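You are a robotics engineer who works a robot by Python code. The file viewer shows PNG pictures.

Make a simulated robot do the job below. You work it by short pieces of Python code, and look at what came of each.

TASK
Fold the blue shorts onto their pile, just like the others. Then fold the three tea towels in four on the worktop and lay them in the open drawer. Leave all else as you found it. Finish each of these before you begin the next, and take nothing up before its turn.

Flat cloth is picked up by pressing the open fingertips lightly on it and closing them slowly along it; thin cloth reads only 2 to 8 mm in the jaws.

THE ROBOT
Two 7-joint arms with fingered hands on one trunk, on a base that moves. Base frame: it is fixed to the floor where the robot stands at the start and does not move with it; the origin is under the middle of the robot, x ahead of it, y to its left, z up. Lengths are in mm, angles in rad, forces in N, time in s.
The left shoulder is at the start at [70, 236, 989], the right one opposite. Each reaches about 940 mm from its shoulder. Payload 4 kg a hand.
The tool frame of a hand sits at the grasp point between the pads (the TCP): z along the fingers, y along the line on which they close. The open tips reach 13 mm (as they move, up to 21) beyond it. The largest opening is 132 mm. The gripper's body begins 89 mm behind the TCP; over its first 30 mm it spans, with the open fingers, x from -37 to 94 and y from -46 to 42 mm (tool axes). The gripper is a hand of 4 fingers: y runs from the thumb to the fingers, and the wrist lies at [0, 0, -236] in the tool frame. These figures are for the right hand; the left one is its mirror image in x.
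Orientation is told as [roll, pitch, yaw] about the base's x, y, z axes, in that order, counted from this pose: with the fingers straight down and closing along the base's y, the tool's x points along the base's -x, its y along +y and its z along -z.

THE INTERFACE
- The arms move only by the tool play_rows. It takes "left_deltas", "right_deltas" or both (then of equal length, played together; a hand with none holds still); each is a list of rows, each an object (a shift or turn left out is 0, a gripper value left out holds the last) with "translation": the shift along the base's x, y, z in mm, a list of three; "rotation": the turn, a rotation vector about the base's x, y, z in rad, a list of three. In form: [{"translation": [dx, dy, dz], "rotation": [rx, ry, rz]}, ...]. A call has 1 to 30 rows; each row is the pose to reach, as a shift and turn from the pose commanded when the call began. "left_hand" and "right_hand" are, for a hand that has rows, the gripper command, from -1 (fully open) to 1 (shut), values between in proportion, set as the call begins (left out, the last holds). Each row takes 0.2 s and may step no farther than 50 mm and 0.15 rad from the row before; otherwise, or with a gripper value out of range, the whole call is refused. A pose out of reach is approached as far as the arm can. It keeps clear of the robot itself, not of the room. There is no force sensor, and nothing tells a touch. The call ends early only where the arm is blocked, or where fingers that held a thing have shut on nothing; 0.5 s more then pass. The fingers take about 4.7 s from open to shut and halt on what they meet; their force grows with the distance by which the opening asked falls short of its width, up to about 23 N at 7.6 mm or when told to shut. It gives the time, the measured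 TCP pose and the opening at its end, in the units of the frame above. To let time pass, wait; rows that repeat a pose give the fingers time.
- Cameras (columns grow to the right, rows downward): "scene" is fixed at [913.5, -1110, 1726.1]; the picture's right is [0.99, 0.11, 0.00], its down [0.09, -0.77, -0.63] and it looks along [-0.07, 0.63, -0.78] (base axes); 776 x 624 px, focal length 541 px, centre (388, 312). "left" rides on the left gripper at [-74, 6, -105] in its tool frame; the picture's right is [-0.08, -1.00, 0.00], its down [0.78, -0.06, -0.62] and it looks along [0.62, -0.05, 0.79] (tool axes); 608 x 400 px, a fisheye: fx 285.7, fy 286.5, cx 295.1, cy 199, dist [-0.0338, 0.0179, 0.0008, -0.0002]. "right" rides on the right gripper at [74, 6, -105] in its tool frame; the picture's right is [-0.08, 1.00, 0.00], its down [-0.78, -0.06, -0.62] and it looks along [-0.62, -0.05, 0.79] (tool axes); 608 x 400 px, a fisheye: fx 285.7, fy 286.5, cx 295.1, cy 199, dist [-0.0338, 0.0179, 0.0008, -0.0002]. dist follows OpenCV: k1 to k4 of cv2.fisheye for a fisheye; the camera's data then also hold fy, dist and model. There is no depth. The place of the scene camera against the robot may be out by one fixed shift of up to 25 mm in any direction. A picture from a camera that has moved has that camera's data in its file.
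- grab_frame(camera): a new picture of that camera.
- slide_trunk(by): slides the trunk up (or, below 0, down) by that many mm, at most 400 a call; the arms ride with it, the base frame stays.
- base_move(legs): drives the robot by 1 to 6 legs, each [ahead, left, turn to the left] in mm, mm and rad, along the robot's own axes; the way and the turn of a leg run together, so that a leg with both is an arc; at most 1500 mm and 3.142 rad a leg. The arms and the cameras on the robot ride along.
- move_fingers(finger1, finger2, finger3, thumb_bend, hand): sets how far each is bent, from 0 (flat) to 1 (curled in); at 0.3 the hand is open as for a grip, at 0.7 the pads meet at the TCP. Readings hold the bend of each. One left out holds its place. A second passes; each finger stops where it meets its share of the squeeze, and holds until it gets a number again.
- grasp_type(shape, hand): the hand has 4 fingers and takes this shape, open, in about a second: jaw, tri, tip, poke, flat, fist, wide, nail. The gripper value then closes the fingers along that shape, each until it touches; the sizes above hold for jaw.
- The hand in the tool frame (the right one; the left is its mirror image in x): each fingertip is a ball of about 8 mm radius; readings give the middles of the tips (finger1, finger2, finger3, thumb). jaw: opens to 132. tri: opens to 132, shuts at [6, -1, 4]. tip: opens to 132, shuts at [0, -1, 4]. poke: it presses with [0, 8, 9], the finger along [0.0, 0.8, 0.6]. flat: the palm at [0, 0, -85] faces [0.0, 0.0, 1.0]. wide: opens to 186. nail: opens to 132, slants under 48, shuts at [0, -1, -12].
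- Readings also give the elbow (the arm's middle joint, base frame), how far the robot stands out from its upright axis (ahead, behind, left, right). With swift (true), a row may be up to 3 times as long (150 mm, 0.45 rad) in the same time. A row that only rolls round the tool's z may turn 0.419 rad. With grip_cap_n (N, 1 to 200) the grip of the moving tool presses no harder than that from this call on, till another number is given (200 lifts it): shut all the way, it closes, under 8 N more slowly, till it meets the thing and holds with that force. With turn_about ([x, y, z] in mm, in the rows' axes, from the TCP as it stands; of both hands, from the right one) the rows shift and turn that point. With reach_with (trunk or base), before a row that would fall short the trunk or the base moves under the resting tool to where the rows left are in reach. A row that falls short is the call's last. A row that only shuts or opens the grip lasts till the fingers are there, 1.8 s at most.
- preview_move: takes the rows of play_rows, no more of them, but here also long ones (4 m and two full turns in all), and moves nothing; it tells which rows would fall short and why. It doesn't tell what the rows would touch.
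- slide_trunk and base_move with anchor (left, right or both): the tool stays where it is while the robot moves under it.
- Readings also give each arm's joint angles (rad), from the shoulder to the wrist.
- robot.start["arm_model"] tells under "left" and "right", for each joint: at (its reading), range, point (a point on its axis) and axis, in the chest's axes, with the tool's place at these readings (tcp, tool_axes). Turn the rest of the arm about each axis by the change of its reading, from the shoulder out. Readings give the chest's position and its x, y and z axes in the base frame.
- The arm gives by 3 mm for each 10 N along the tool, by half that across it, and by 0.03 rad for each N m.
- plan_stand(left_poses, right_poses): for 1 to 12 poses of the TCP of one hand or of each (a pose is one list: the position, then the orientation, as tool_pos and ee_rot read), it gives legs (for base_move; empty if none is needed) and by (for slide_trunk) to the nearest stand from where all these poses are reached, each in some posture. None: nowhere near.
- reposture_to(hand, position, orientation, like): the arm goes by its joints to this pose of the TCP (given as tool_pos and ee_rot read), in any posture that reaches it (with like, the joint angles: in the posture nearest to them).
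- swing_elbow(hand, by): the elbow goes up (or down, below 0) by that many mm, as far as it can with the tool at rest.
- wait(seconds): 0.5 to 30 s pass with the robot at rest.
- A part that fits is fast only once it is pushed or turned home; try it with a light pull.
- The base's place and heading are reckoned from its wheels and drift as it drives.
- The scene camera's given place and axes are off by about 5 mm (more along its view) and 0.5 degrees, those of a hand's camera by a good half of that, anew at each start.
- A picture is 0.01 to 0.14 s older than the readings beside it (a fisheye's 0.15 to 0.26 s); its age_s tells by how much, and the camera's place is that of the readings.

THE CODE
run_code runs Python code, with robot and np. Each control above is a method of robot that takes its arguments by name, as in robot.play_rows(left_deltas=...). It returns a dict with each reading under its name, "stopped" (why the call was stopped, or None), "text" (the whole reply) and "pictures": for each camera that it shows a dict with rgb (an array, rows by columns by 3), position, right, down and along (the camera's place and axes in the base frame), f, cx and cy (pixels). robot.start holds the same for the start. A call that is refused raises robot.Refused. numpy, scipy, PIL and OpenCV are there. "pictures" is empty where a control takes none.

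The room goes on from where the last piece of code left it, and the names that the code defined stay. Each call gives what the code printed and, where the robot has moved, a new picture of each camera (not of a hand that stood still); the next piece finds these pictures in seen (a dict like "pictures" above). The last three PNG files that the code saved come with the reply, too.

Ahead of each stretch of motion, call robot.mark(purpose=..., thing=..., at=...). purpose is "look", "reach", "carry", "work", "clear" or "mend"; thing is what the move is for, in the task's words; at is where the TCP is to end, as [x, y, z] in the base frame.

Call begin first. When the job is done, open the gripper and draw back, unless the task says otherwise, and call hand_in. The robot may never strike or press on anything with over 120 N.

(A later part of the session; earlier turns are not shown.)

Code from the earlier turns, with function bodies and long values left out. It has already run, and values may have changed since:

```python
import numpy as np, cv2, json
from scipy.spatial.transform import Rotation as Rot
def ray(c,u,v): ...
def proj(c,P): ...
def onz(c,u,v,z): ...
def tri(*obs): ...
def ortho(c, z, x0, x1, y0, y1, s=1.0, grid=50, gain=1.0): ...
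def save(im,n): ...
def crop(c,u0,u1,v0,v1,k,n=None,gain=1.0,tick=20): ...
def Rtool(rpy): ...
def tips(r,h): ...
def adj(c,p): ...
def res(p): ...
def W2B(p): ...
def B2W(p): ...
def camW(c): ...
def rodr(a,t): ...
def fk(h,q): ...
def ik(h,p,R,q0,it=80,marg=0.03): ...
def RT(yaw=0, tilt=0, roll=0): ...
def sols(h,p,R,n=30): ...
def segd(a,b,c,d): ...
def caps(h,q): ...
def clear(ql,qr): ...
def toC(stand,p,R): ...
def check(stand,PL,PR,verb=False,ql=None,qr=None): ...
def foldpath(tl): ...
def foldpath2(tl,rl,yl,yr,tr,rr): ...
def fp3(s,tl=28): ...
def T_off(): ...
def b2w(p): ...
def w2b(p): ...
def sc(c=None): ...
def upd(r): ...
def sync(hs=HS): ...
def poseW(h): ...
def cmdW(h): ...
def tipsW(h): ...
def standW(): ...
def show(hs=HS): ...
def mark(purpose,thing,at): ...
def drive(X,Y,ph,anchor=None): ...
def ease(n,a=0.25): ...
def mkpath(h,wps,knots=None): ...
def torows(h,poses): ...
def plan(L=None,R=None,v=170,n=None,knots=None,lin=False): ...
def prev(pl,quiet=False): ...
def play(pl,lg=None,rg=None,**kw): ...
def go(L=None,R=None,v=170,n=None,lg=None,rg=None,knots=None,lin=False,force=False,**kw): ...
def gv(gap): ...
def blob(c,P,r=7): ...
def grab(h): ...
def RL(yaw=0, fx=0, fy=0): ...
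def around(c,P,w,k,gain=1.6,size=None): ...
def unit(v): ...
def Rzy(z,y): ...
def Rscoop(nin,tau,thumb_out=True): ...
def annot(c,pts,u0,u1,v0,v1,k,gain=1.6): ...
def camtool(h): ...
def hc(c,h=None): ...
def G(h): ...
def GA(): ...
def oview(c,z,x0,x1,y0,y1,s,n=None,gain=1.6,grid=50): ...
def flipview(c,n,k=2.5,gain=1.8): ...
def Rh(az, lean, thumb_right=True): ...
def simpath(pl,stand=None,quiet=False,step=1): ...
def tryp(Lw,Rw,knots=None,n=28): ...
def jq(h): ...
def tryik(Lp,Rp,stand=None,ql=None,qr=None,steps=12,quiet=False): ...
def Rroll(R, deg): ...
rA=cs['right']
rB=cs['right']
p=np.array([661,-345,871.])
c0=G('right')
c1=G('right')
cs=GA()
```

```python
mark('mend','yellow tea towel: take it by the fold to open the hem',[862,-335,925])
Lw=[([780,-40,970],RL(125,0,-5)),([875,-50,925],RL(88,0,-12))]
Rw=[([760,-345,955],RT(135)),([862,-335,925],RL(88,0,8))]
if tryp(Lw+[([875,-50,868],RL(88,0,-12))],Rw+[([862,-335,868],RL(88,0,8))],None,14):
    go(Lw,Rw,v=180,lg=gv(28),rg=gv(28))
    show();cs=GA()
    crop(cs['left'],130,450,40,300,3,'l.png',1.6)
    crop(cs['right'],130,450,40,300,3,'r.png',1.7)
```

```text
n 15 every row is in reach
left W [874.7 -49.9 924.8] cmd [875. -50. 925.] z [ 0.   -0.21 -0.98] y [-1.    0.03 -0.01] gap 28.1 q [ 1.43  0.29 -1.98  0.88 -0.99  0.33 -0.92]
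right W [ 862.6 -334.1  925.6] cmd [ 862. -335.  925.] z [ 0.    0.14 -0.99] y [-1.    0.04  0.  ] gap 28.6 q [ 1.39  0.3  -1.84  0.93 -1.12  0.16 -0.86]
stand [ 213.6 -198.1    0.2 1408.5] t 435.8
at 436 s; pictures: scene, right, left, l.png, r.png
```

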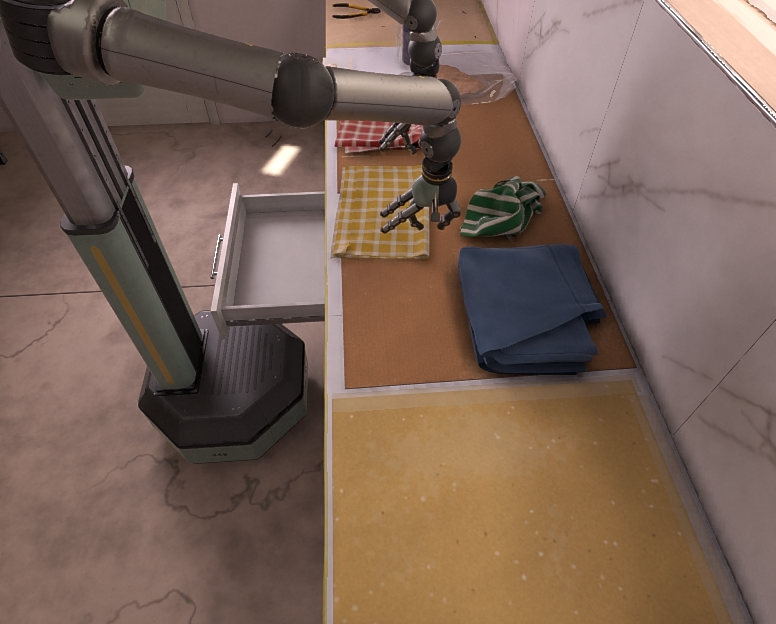

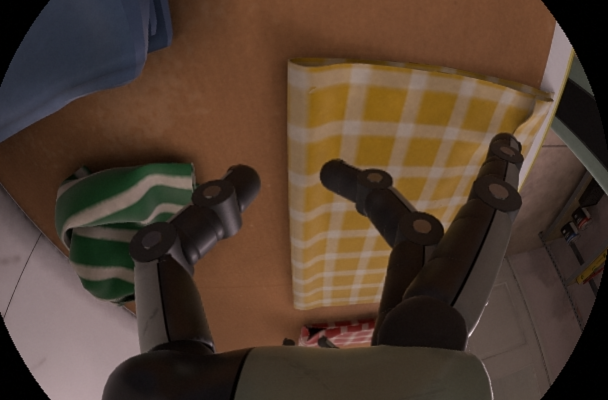

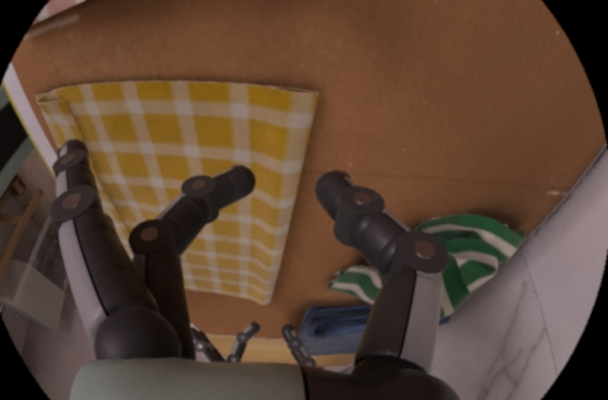

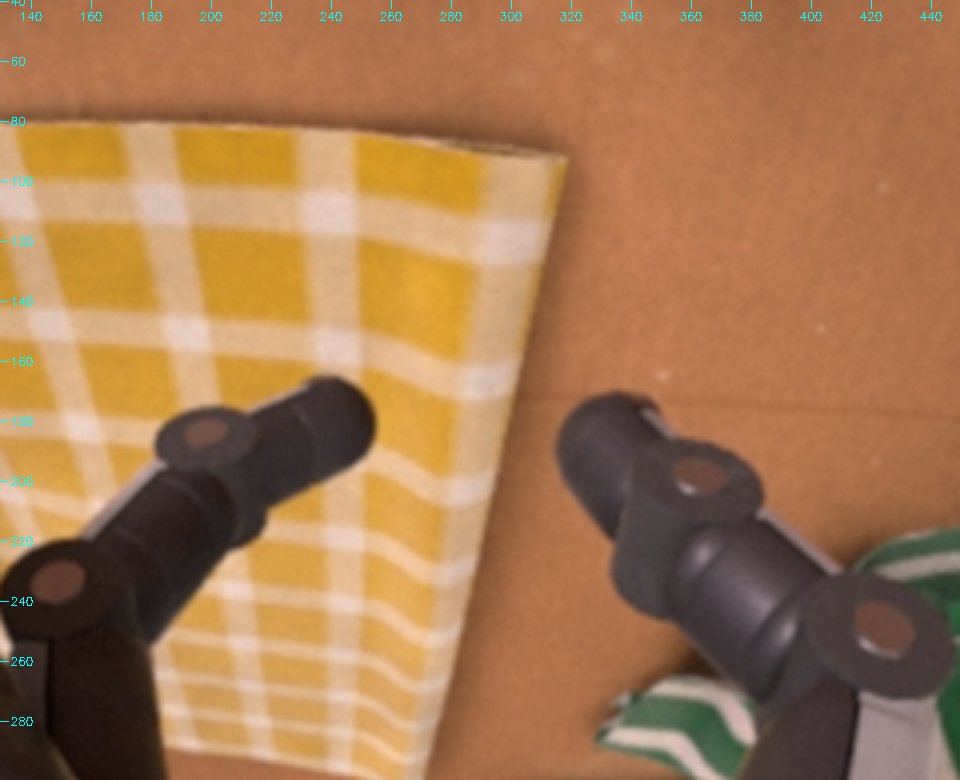

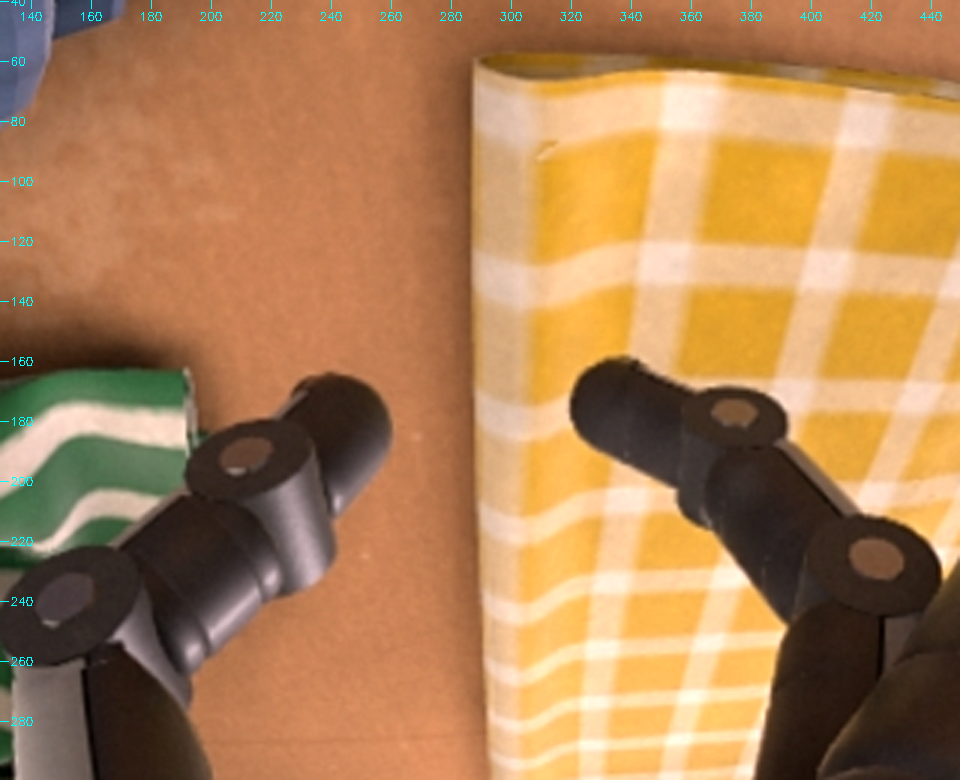

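```python
l,r=cs['left'],cs['right']
a,b=onz(l,318,92,864),onz(l,311,135,864);c_,d_=onz(r,288,60,864),onz(r,288,125,864)
print(a.round(),b.round(),c_.round(),d_.round())
u=unit(c_-a);nrm=np.array([-u[1],u[0],0]);yaw=np.degrees(np.arctan2(nrm[1],nrm[0]));print(nrm.round(2),yaw,np.linalg.norm(c_-a))
pL=a+u*24-nrm*24;pR=c_-u*24-nrm*24;pL[2]=pR[2]=868
RLp=RT(90+yaw,-12) if RT(90+yaw,-12)[1,2]<0 else RT(90+yaw,12)
RRp=RT(90+yaw,8) if RT(90+yaw,8)[1,2]>0 else RT(90+yaw,-8)
go([(pL+[0,0,20],RLp),(pL,RLp)],[(pR+[0,0,20],RRp),(pR,RRp)],n=5)
print(poseW('left')[0].round(1),poseW('right')[0].round(1))
go([pL],[pR],n=8,lg=1,rg=1)
show();cs=GA()
crop(cs['left'],130,450,60,260,3,'l.png',1.6)
crop(cs['right'],130,450,60,260,3,'r.png',1.7)
```

```text
[894. -31. 864.] [892. -63. 864.] [ 860. -375.  864.] [ 865. -330.  864.]
[ 1.  -0.1  0. ] -5.65928217050401 345.6519162992833
[866.9 -52.1 870.6] [ 836.9 -347.9  871.7]
left W [867.5 -52.4 869.9] cmd [867.4 -52.1 868. ] z [-0.02 -0.21 -0.98] y [-1.   0.1  0. ] gap 6.5 q [ 1.33  0.19 -2.05  0.69 -0.92  0.41 -1.01]
right W [ 837.9 -347.7  870.3] cmd [ 838.1 -348.3  868. ] z [ 0.01  0.14 -0.99] y [-0.99  0.1   0.  ] gap 10.8 q [ 1.29  0.34 -1.84  0.96 -1.03  0.08 -0.81]
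stand [ 213.6 -198.1    0.2 1408.6] t 441.4
at 441 s; pictures: scene, right, left, l.png, r.png
```

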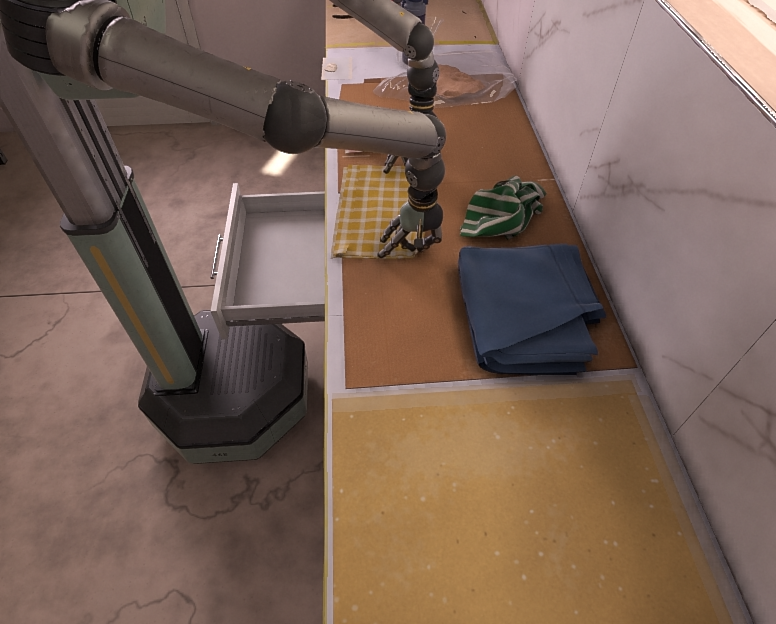

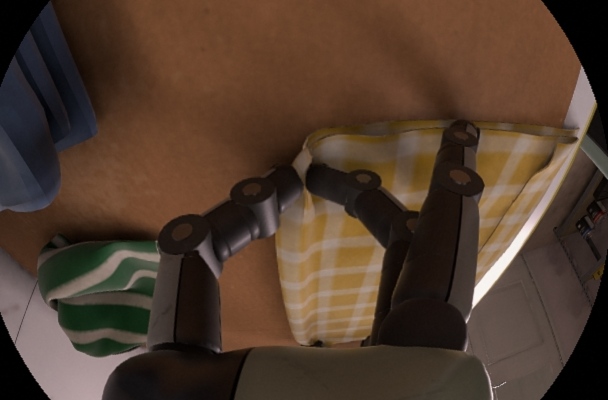

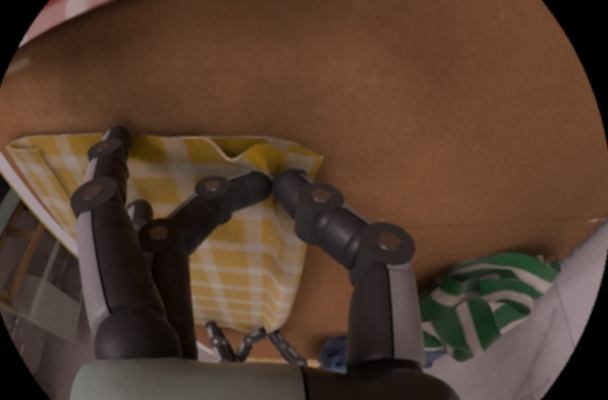

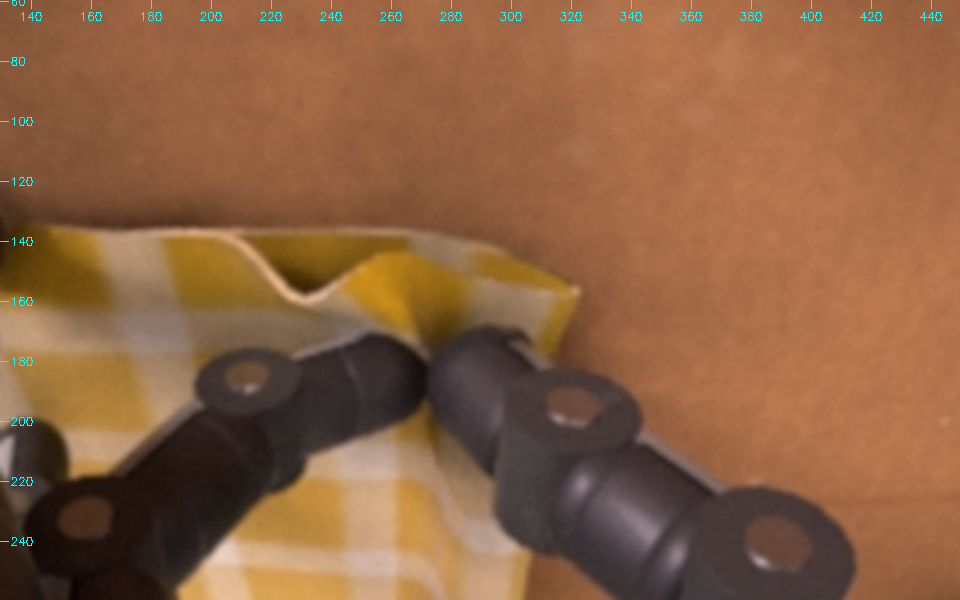

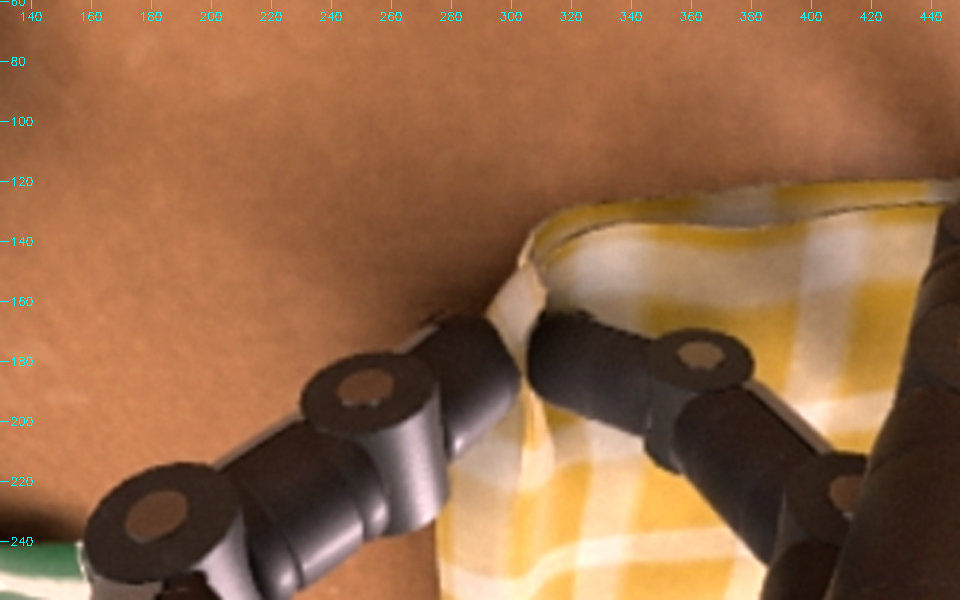

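```python
go([pL+[8,0,22]],[pR+[0,0,10]],n=6,lg=gv(27))
l=G('left');crop(l,130,450,60,260,3,'l0.png',1.6)
show()
```

```text
left W [876.1 -52.1 889.7] cmd [875.4 -52.1 890. ] z [-0.02 -0.21 -0.98] y [-1.   0.1 -0. ] gap 28.9 q [ 1.36  0.2  -2.05  0.71 -0.95  0.42 -1.01]
right W [ 837.8 -348.3  878.4] cmd [ 838.1 -348.3  878. ] z [ 0.01  0.14 -0.99] y [-0.99  0.1  -0.  ] gap 8.4 q [ 1.3   0.36 -1.83  1.   -1.04  0.06 -0.79]
stand [ 213.6 -198.1    0.2 1408.3] t 443.1
at 443 s; pictures: scene, right, left, l0.png
```

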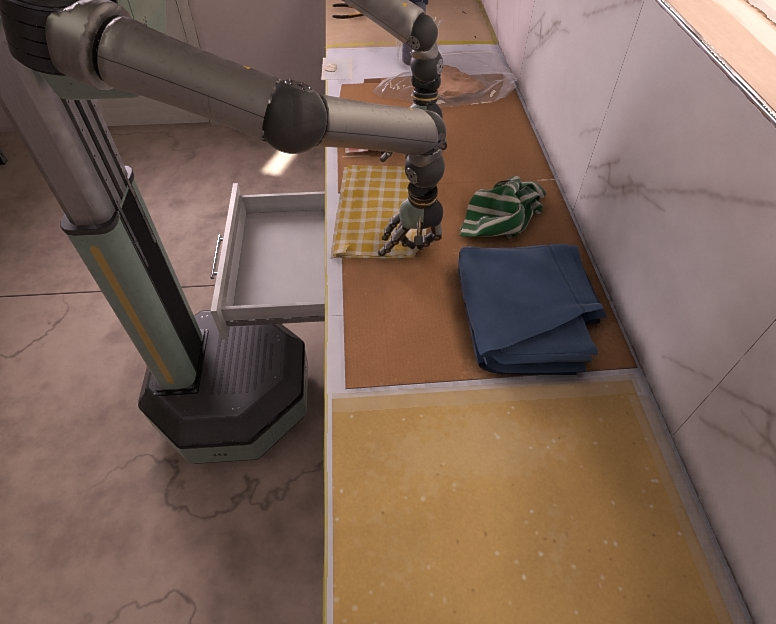

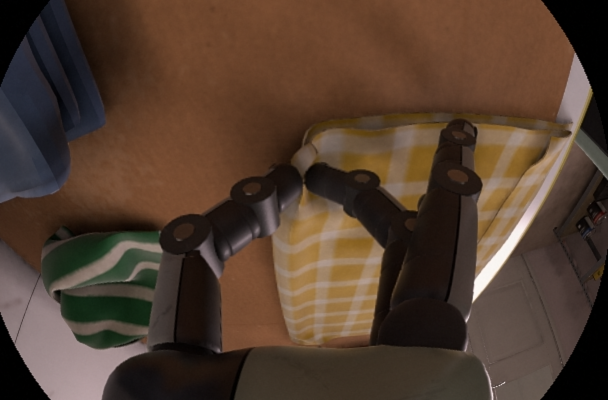

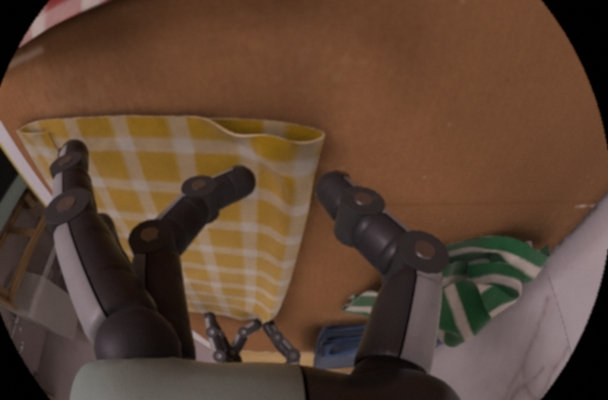

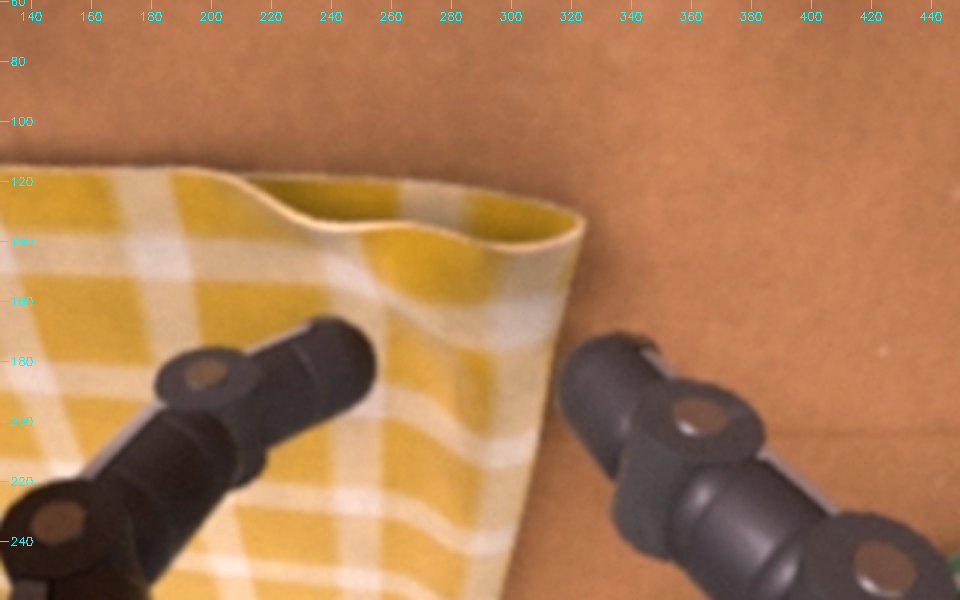

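```python
RLq=Rot.from_euler('y',4,degrees=True).as_matrix()@RLp
print(RLq[:,2].round(2))
p=np.array([880,-52,868.5])
go([(p+[1,0,10],RLq),(p,RLq)],None,n=4)
c0=G('left');print(poseW('left')[0].round(1),tipsW('left').round(1)[[1,3]])
go([p],None,n=8,lg=1)
show(['left']);l=G('left')
crop(c0,180,400,90,260,4,'l0.png',1.6);crop(l,180,400,90,260,4,'l1.png',1.6)
```

```text
[-0.09 -0.21 -0.97]
[882.8 -53.4 870.9] [[860.4 -52.6 867.3]
 [905.4 -56.1 866.6]]
left W [882.8 -53.4 870.8] cmd [880.  -52.  868.5] z [-0.09 -0.21 -0.97] y [-0.99  0.1   0.07] gap 0.0 q [ 1.26 -0.04 -2.44  0.27 -0.8   0.87 -0.9 ]
stand [ 213.6 -198.1    0.2 1409.4] t 447.8
at 449 s; pictures: scene, left, l0.png, l1.png
```

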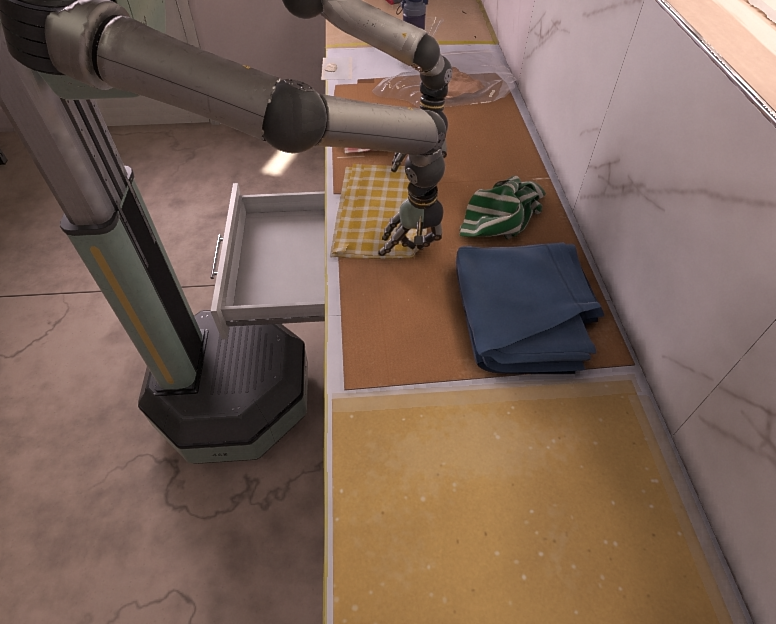

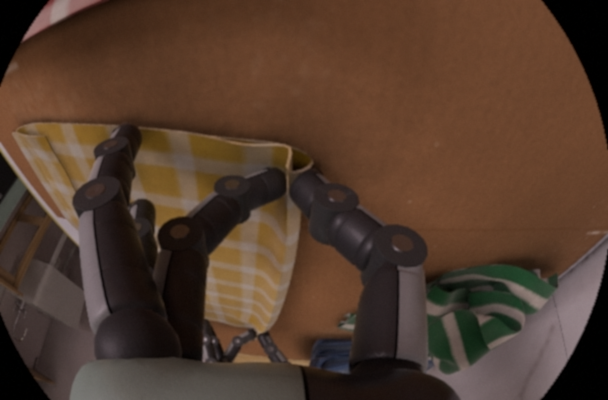

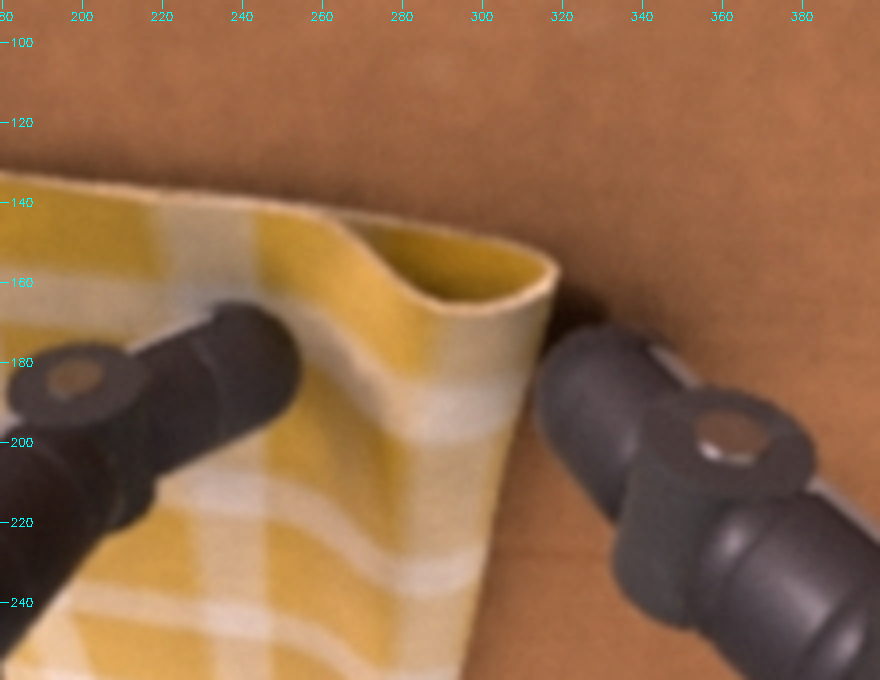

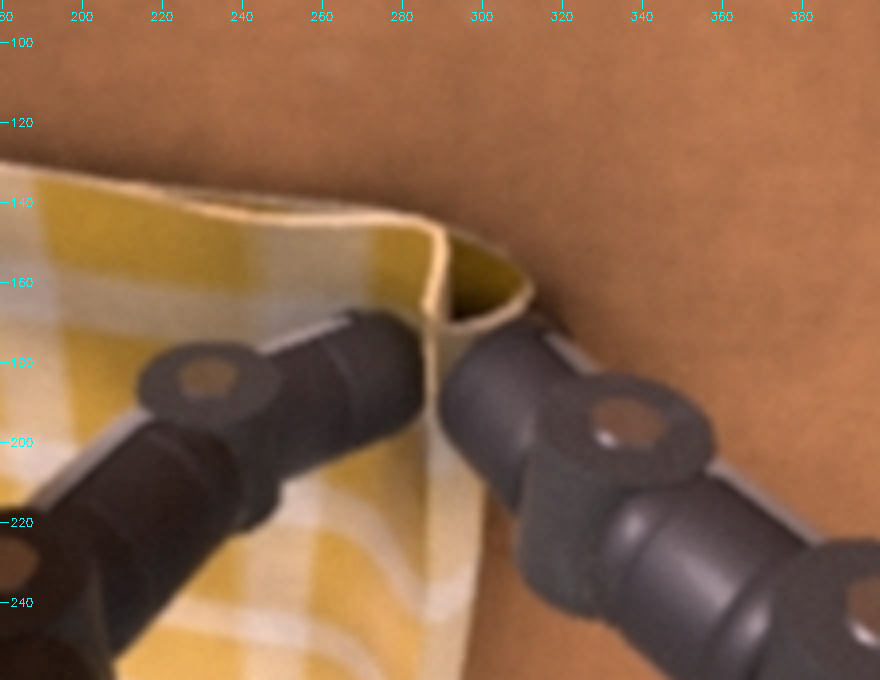

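```python
Lw=[([860,-53,950],RL(86,2,-13)),([760,-52,1070],RL(89,10,-15)),([635,-50,1130],RL(90,17,-16))]
Rw=[([830,-348,950],RL(86,3,9)),([748,-349,1070],RL(89,10,12)),([635,-348,1130],RL(90,17,14))]
pl=plan(Lw,Rw,v=130)
if prev(pl):
    mark('mend','yellow tea towel: hang it to open the hem',[635,-348,1130])
    play(pl);show();cs=GA()
    crop(cs['left'],100,400,0,400,2,'l.png',1.6)
    crop(cs['right'],200,500,0,400,2,'r.png',1.7)
    crop(cs['scene'],280,400,60,280,4,'s.png',1.3)
```

```text
n 17 every row is in reach
left W [ 634.2  -49.4 1130.2] cmd [ 635.  -50. 1130.] z [ 0.3  -0.26 -0.92] y [-0.96 -0.08 -0.28] gap 0.0 q [ 1.7   0.99 -1.66  2.48 -1.23 -0.22 -0.06]
right W [ 635.3 -347.5 1130.9] cmd [ 635. -348. 1130.] z [ 0.29  0.23 -0.93] y [-0.96  0.07 -0.28] gap 8.4 q [ 1.72  0.96 -1.67  2.48 -1.27 -0.22 -0.03]
stand [ 213.6 -198.1    0.2 1408.4] t 457.2
at 458 s; pictures: scene, right, left, l.png, r.png, s.png
```

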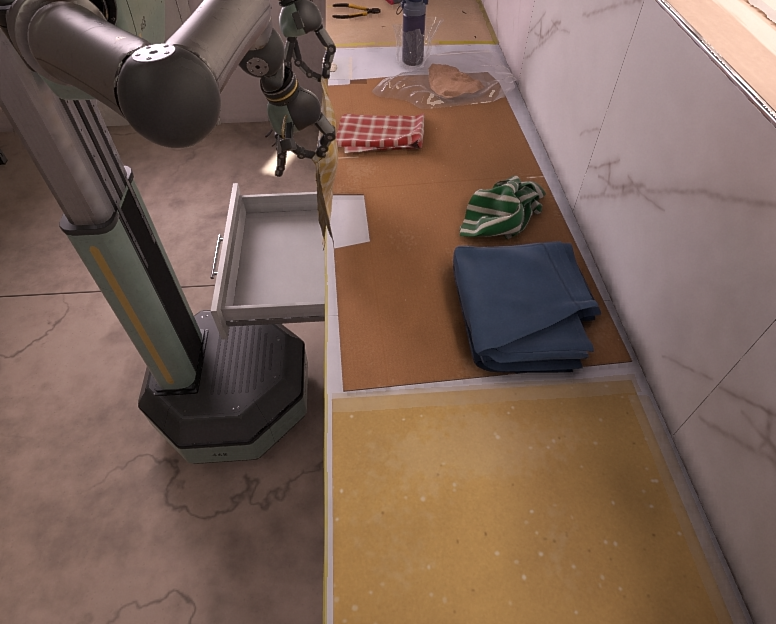

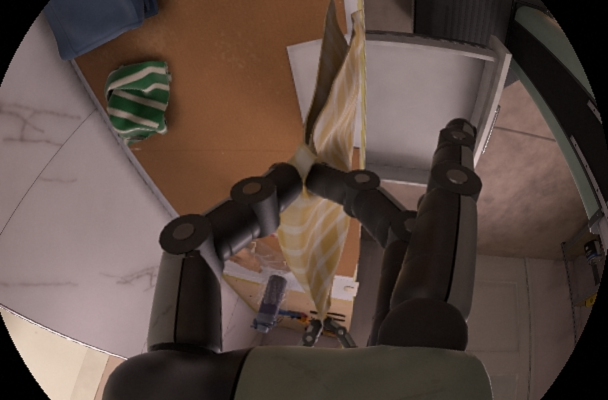

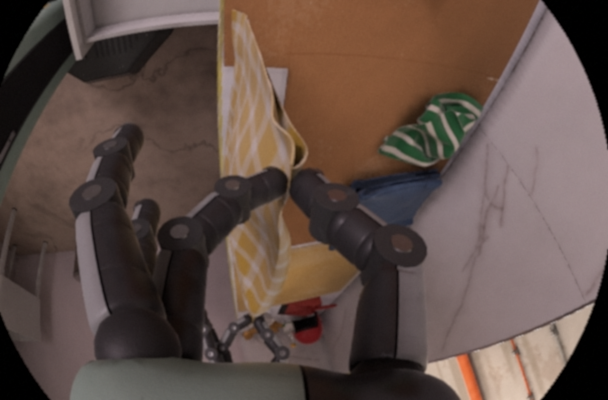

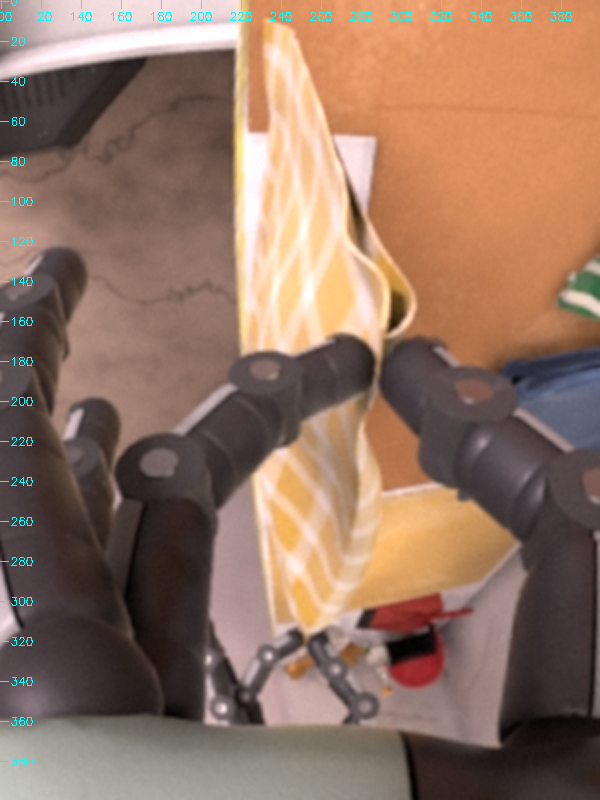

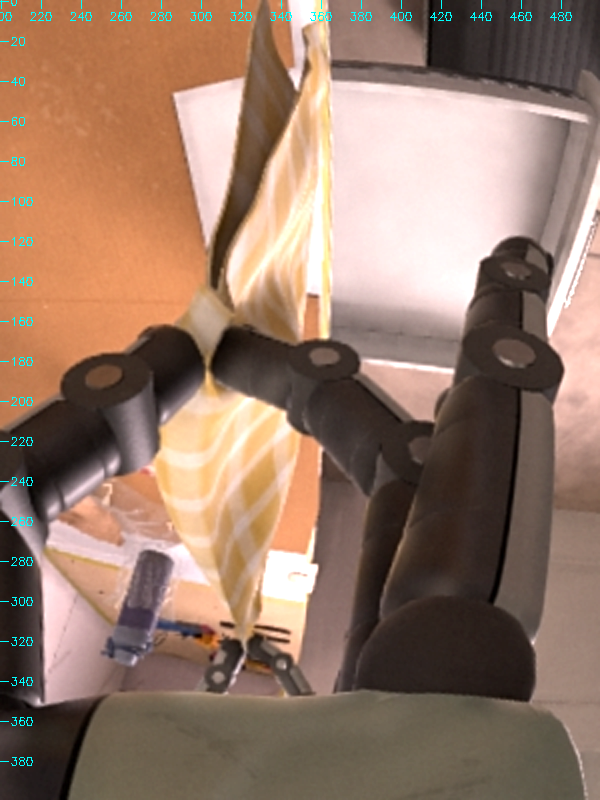

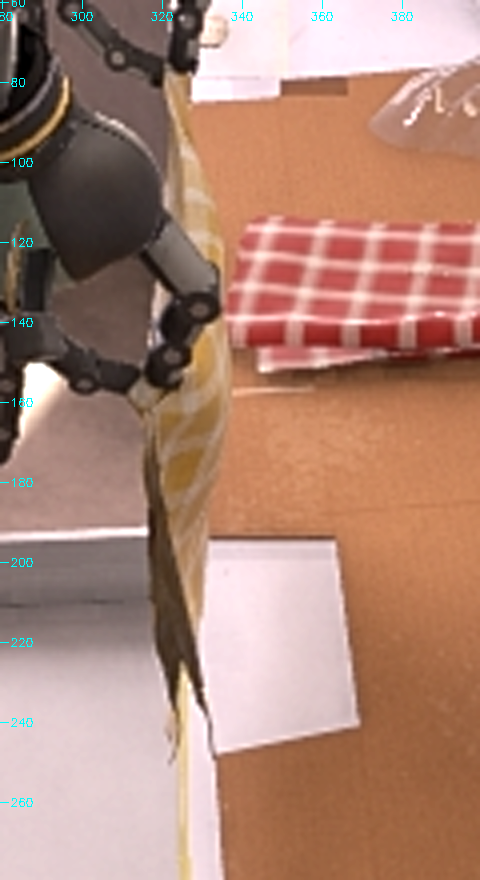

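```python
S0=sc(robot.start['pictures']['scene'])
a=ortho(S0,855,600,1260,-750,520,0.8,gain=1.3);b=ortho(cs['scene'],855,600,1260,-750,520,0.8,gain=1.3)
save(np.vstack([a,b]),'cmp.png')
crop(cs['right'],310,380,0,120,8,'r.png',1.5,10)
crop(cs['left'],210,290,0,130,8,'l.png',1.4,10)
```

```text
at 458 s; pictures: cmp.png, r.png, l.png
```

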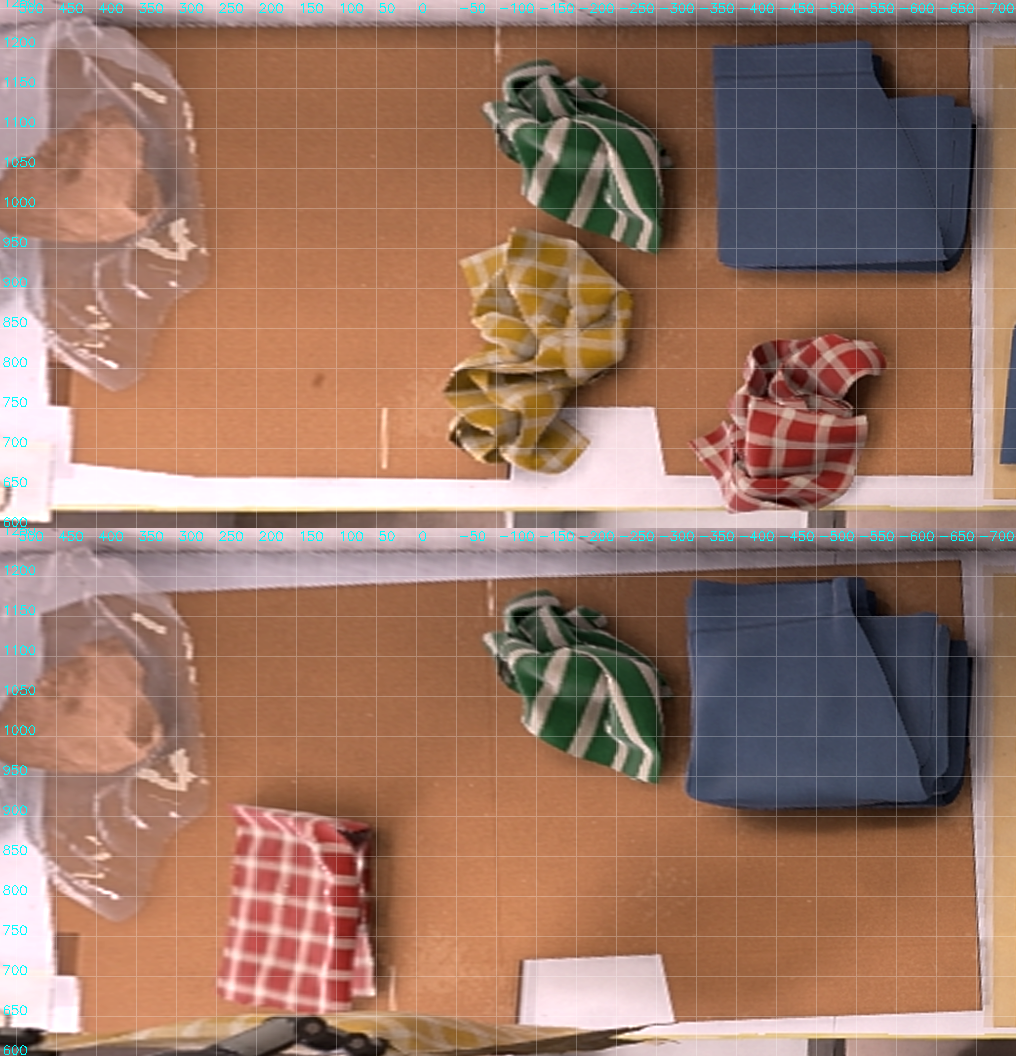

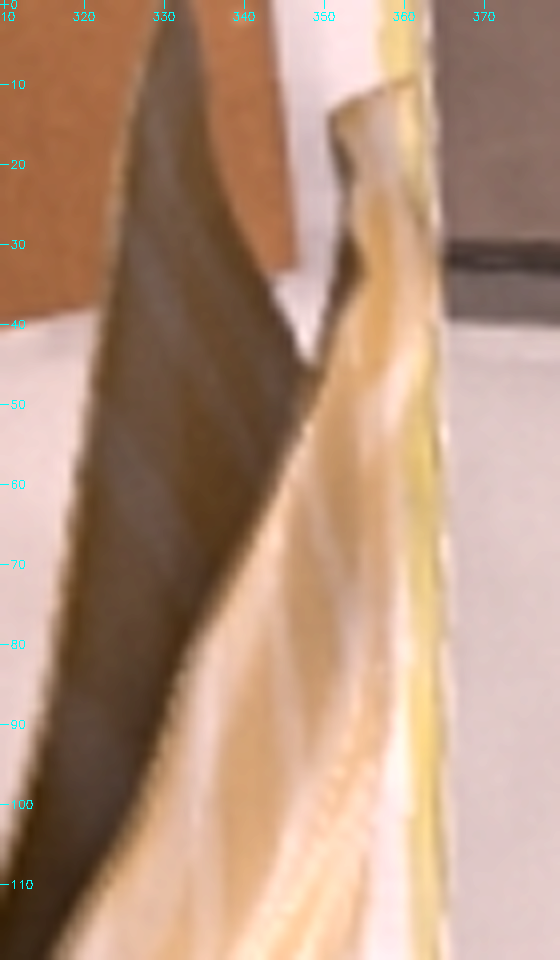

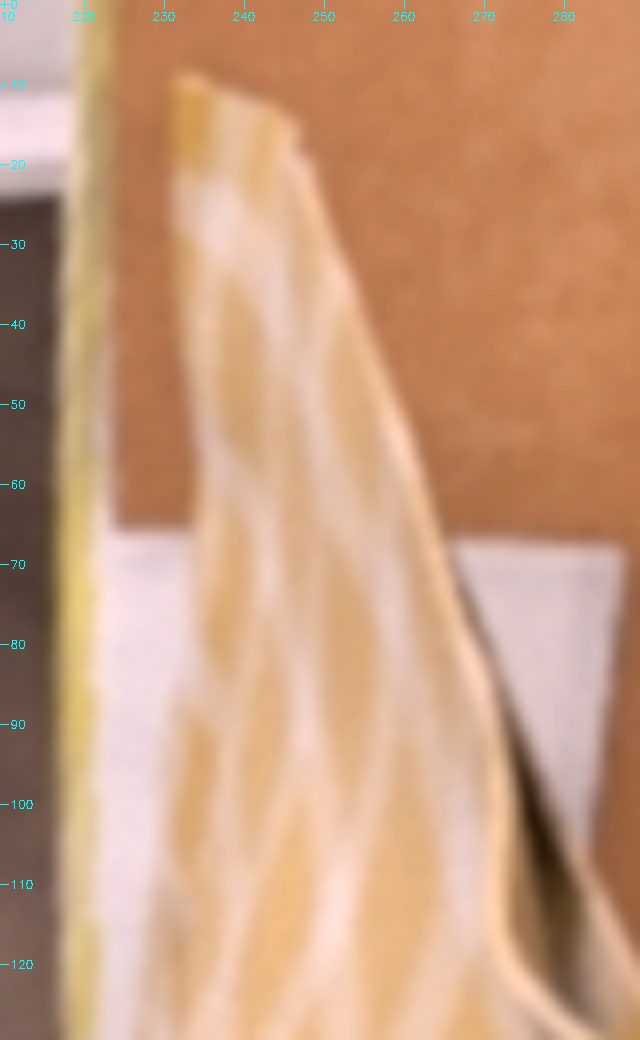

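```python
show()
A=GA()
print(A.keys() if isinstance(A,dict) else type(A))
```

```text
left W [ 634.2  -49.4 1130.2] cmd [ 635.  -50. 1130.] z [ 0.3  -0.26 -0.92] y [-0.96 -0.08 -0.28] gap 0.0 q [ 1.7   0.99 -1.66  2.48 -1.23 -0.22 -0.06]
right W [ 635.3 -347.5 1130.9] cmd [ 635. -348. 1130.] z [ 0.29  0.23 -0.93] y [-0.96  0.07 -0.28] gap 8.4 q [ 1.72  0.96 -1.67  2.48 -1.27 -0.22 -0.03]
stand [ 213.6 -198.1    0.2 1408.4] t 457.2
dict_keys(['scene', 'left', 'right'])
at 458 s; pictures: none, as the robot has not moved
```

```python
save(A['scene']['rgb'],'s.png') if False else None
from PIL import Image
Image.fromarray(A['scene']['rgb']).resize((1552,1248),Image.LANCZOS).save('s.png')
Image.fromarray(A['left']['rgb']).resize((1216,800),Image.LANCZOS).save('l.png')
Image.fromarray(A['right']['rgb']).resize((1216,800),Image.LANCZOS).save('r.png')
```

```text
at 458 s; pictures: s.png, l.png, r.png
```

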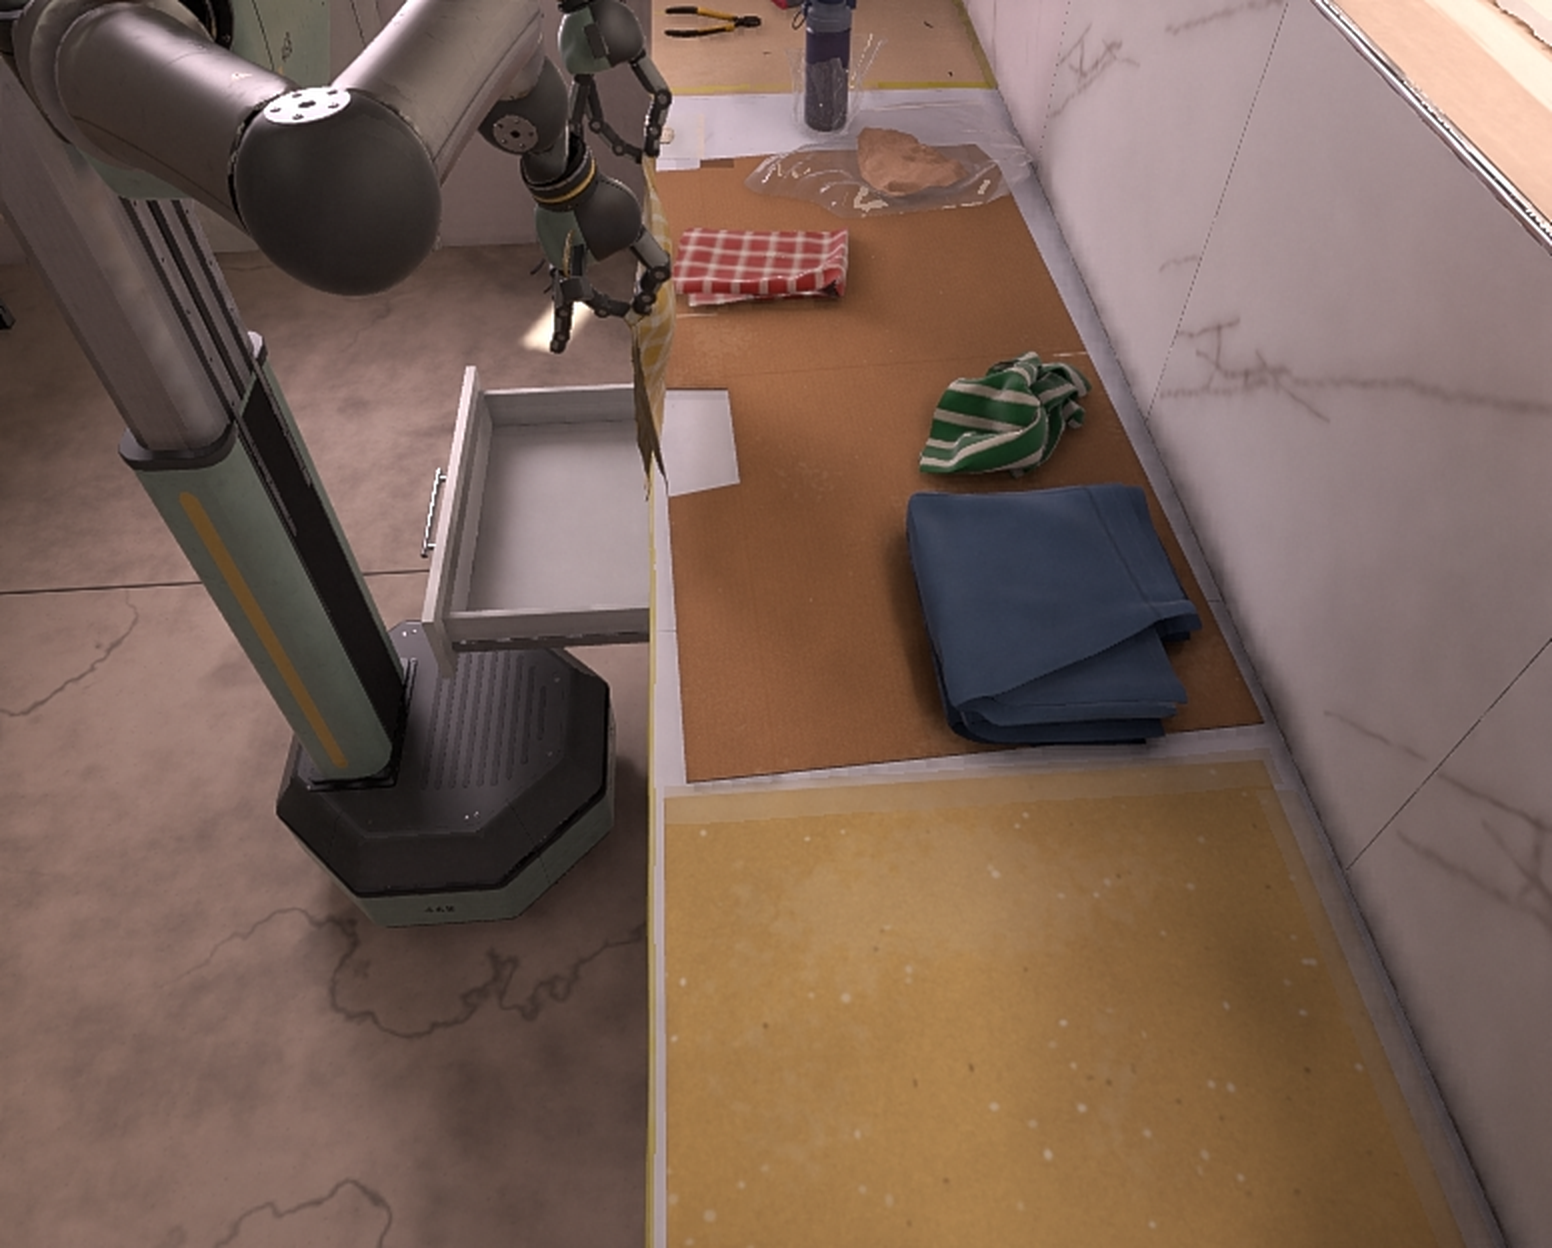

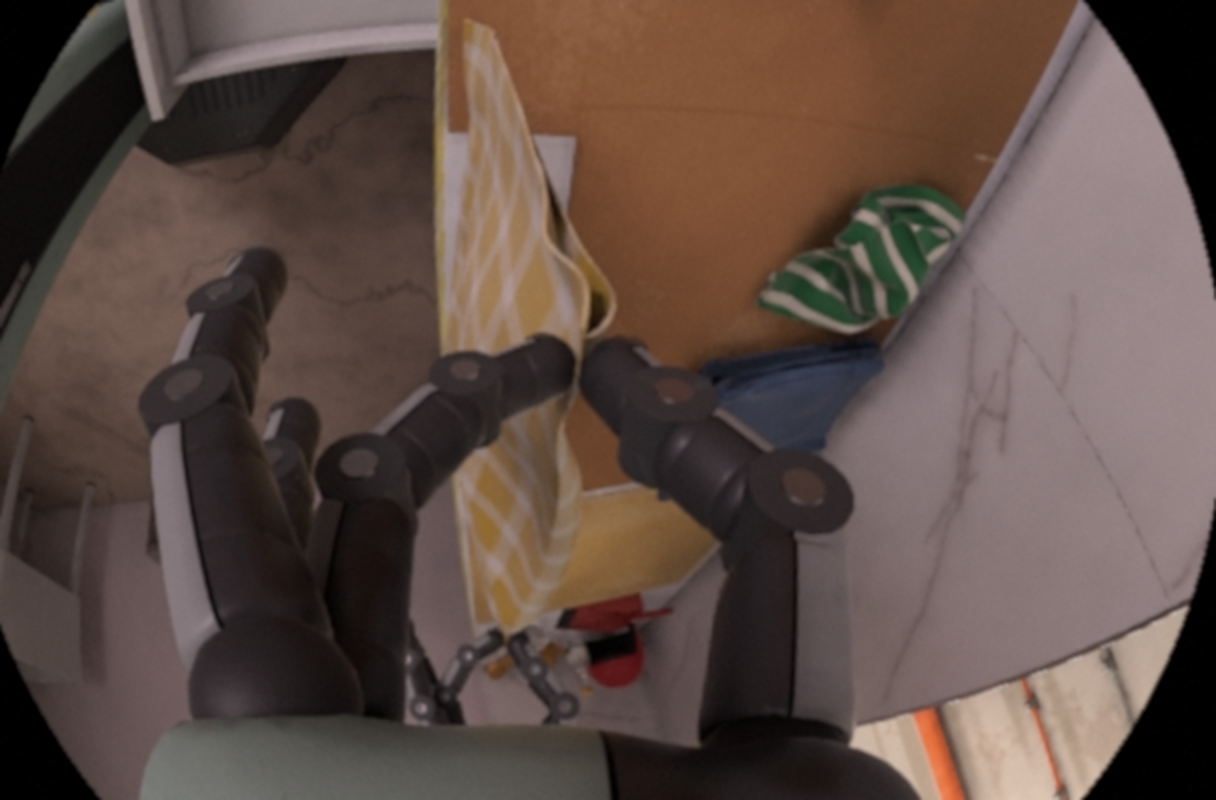

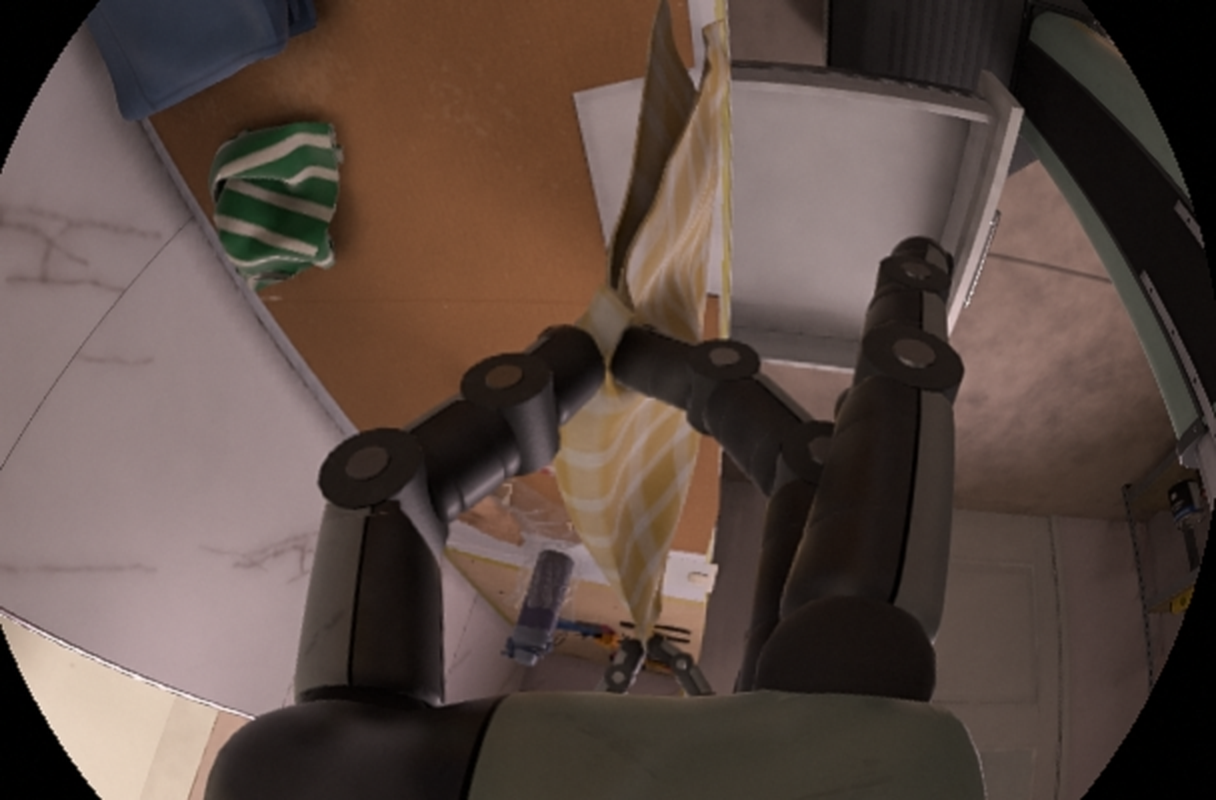

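```python
crop(A['scene'],300,360,140,260,9,'s.png',gain=1.6,tick=10)
crop(A['left'],210,320,0,190,5,'l.png',gain=1.4)
crop(A['right'],280,390,0,190,5,'r.png',gain=1.4)
```

```text
at 458 s; pictures: s.png, l.png, r.png
```

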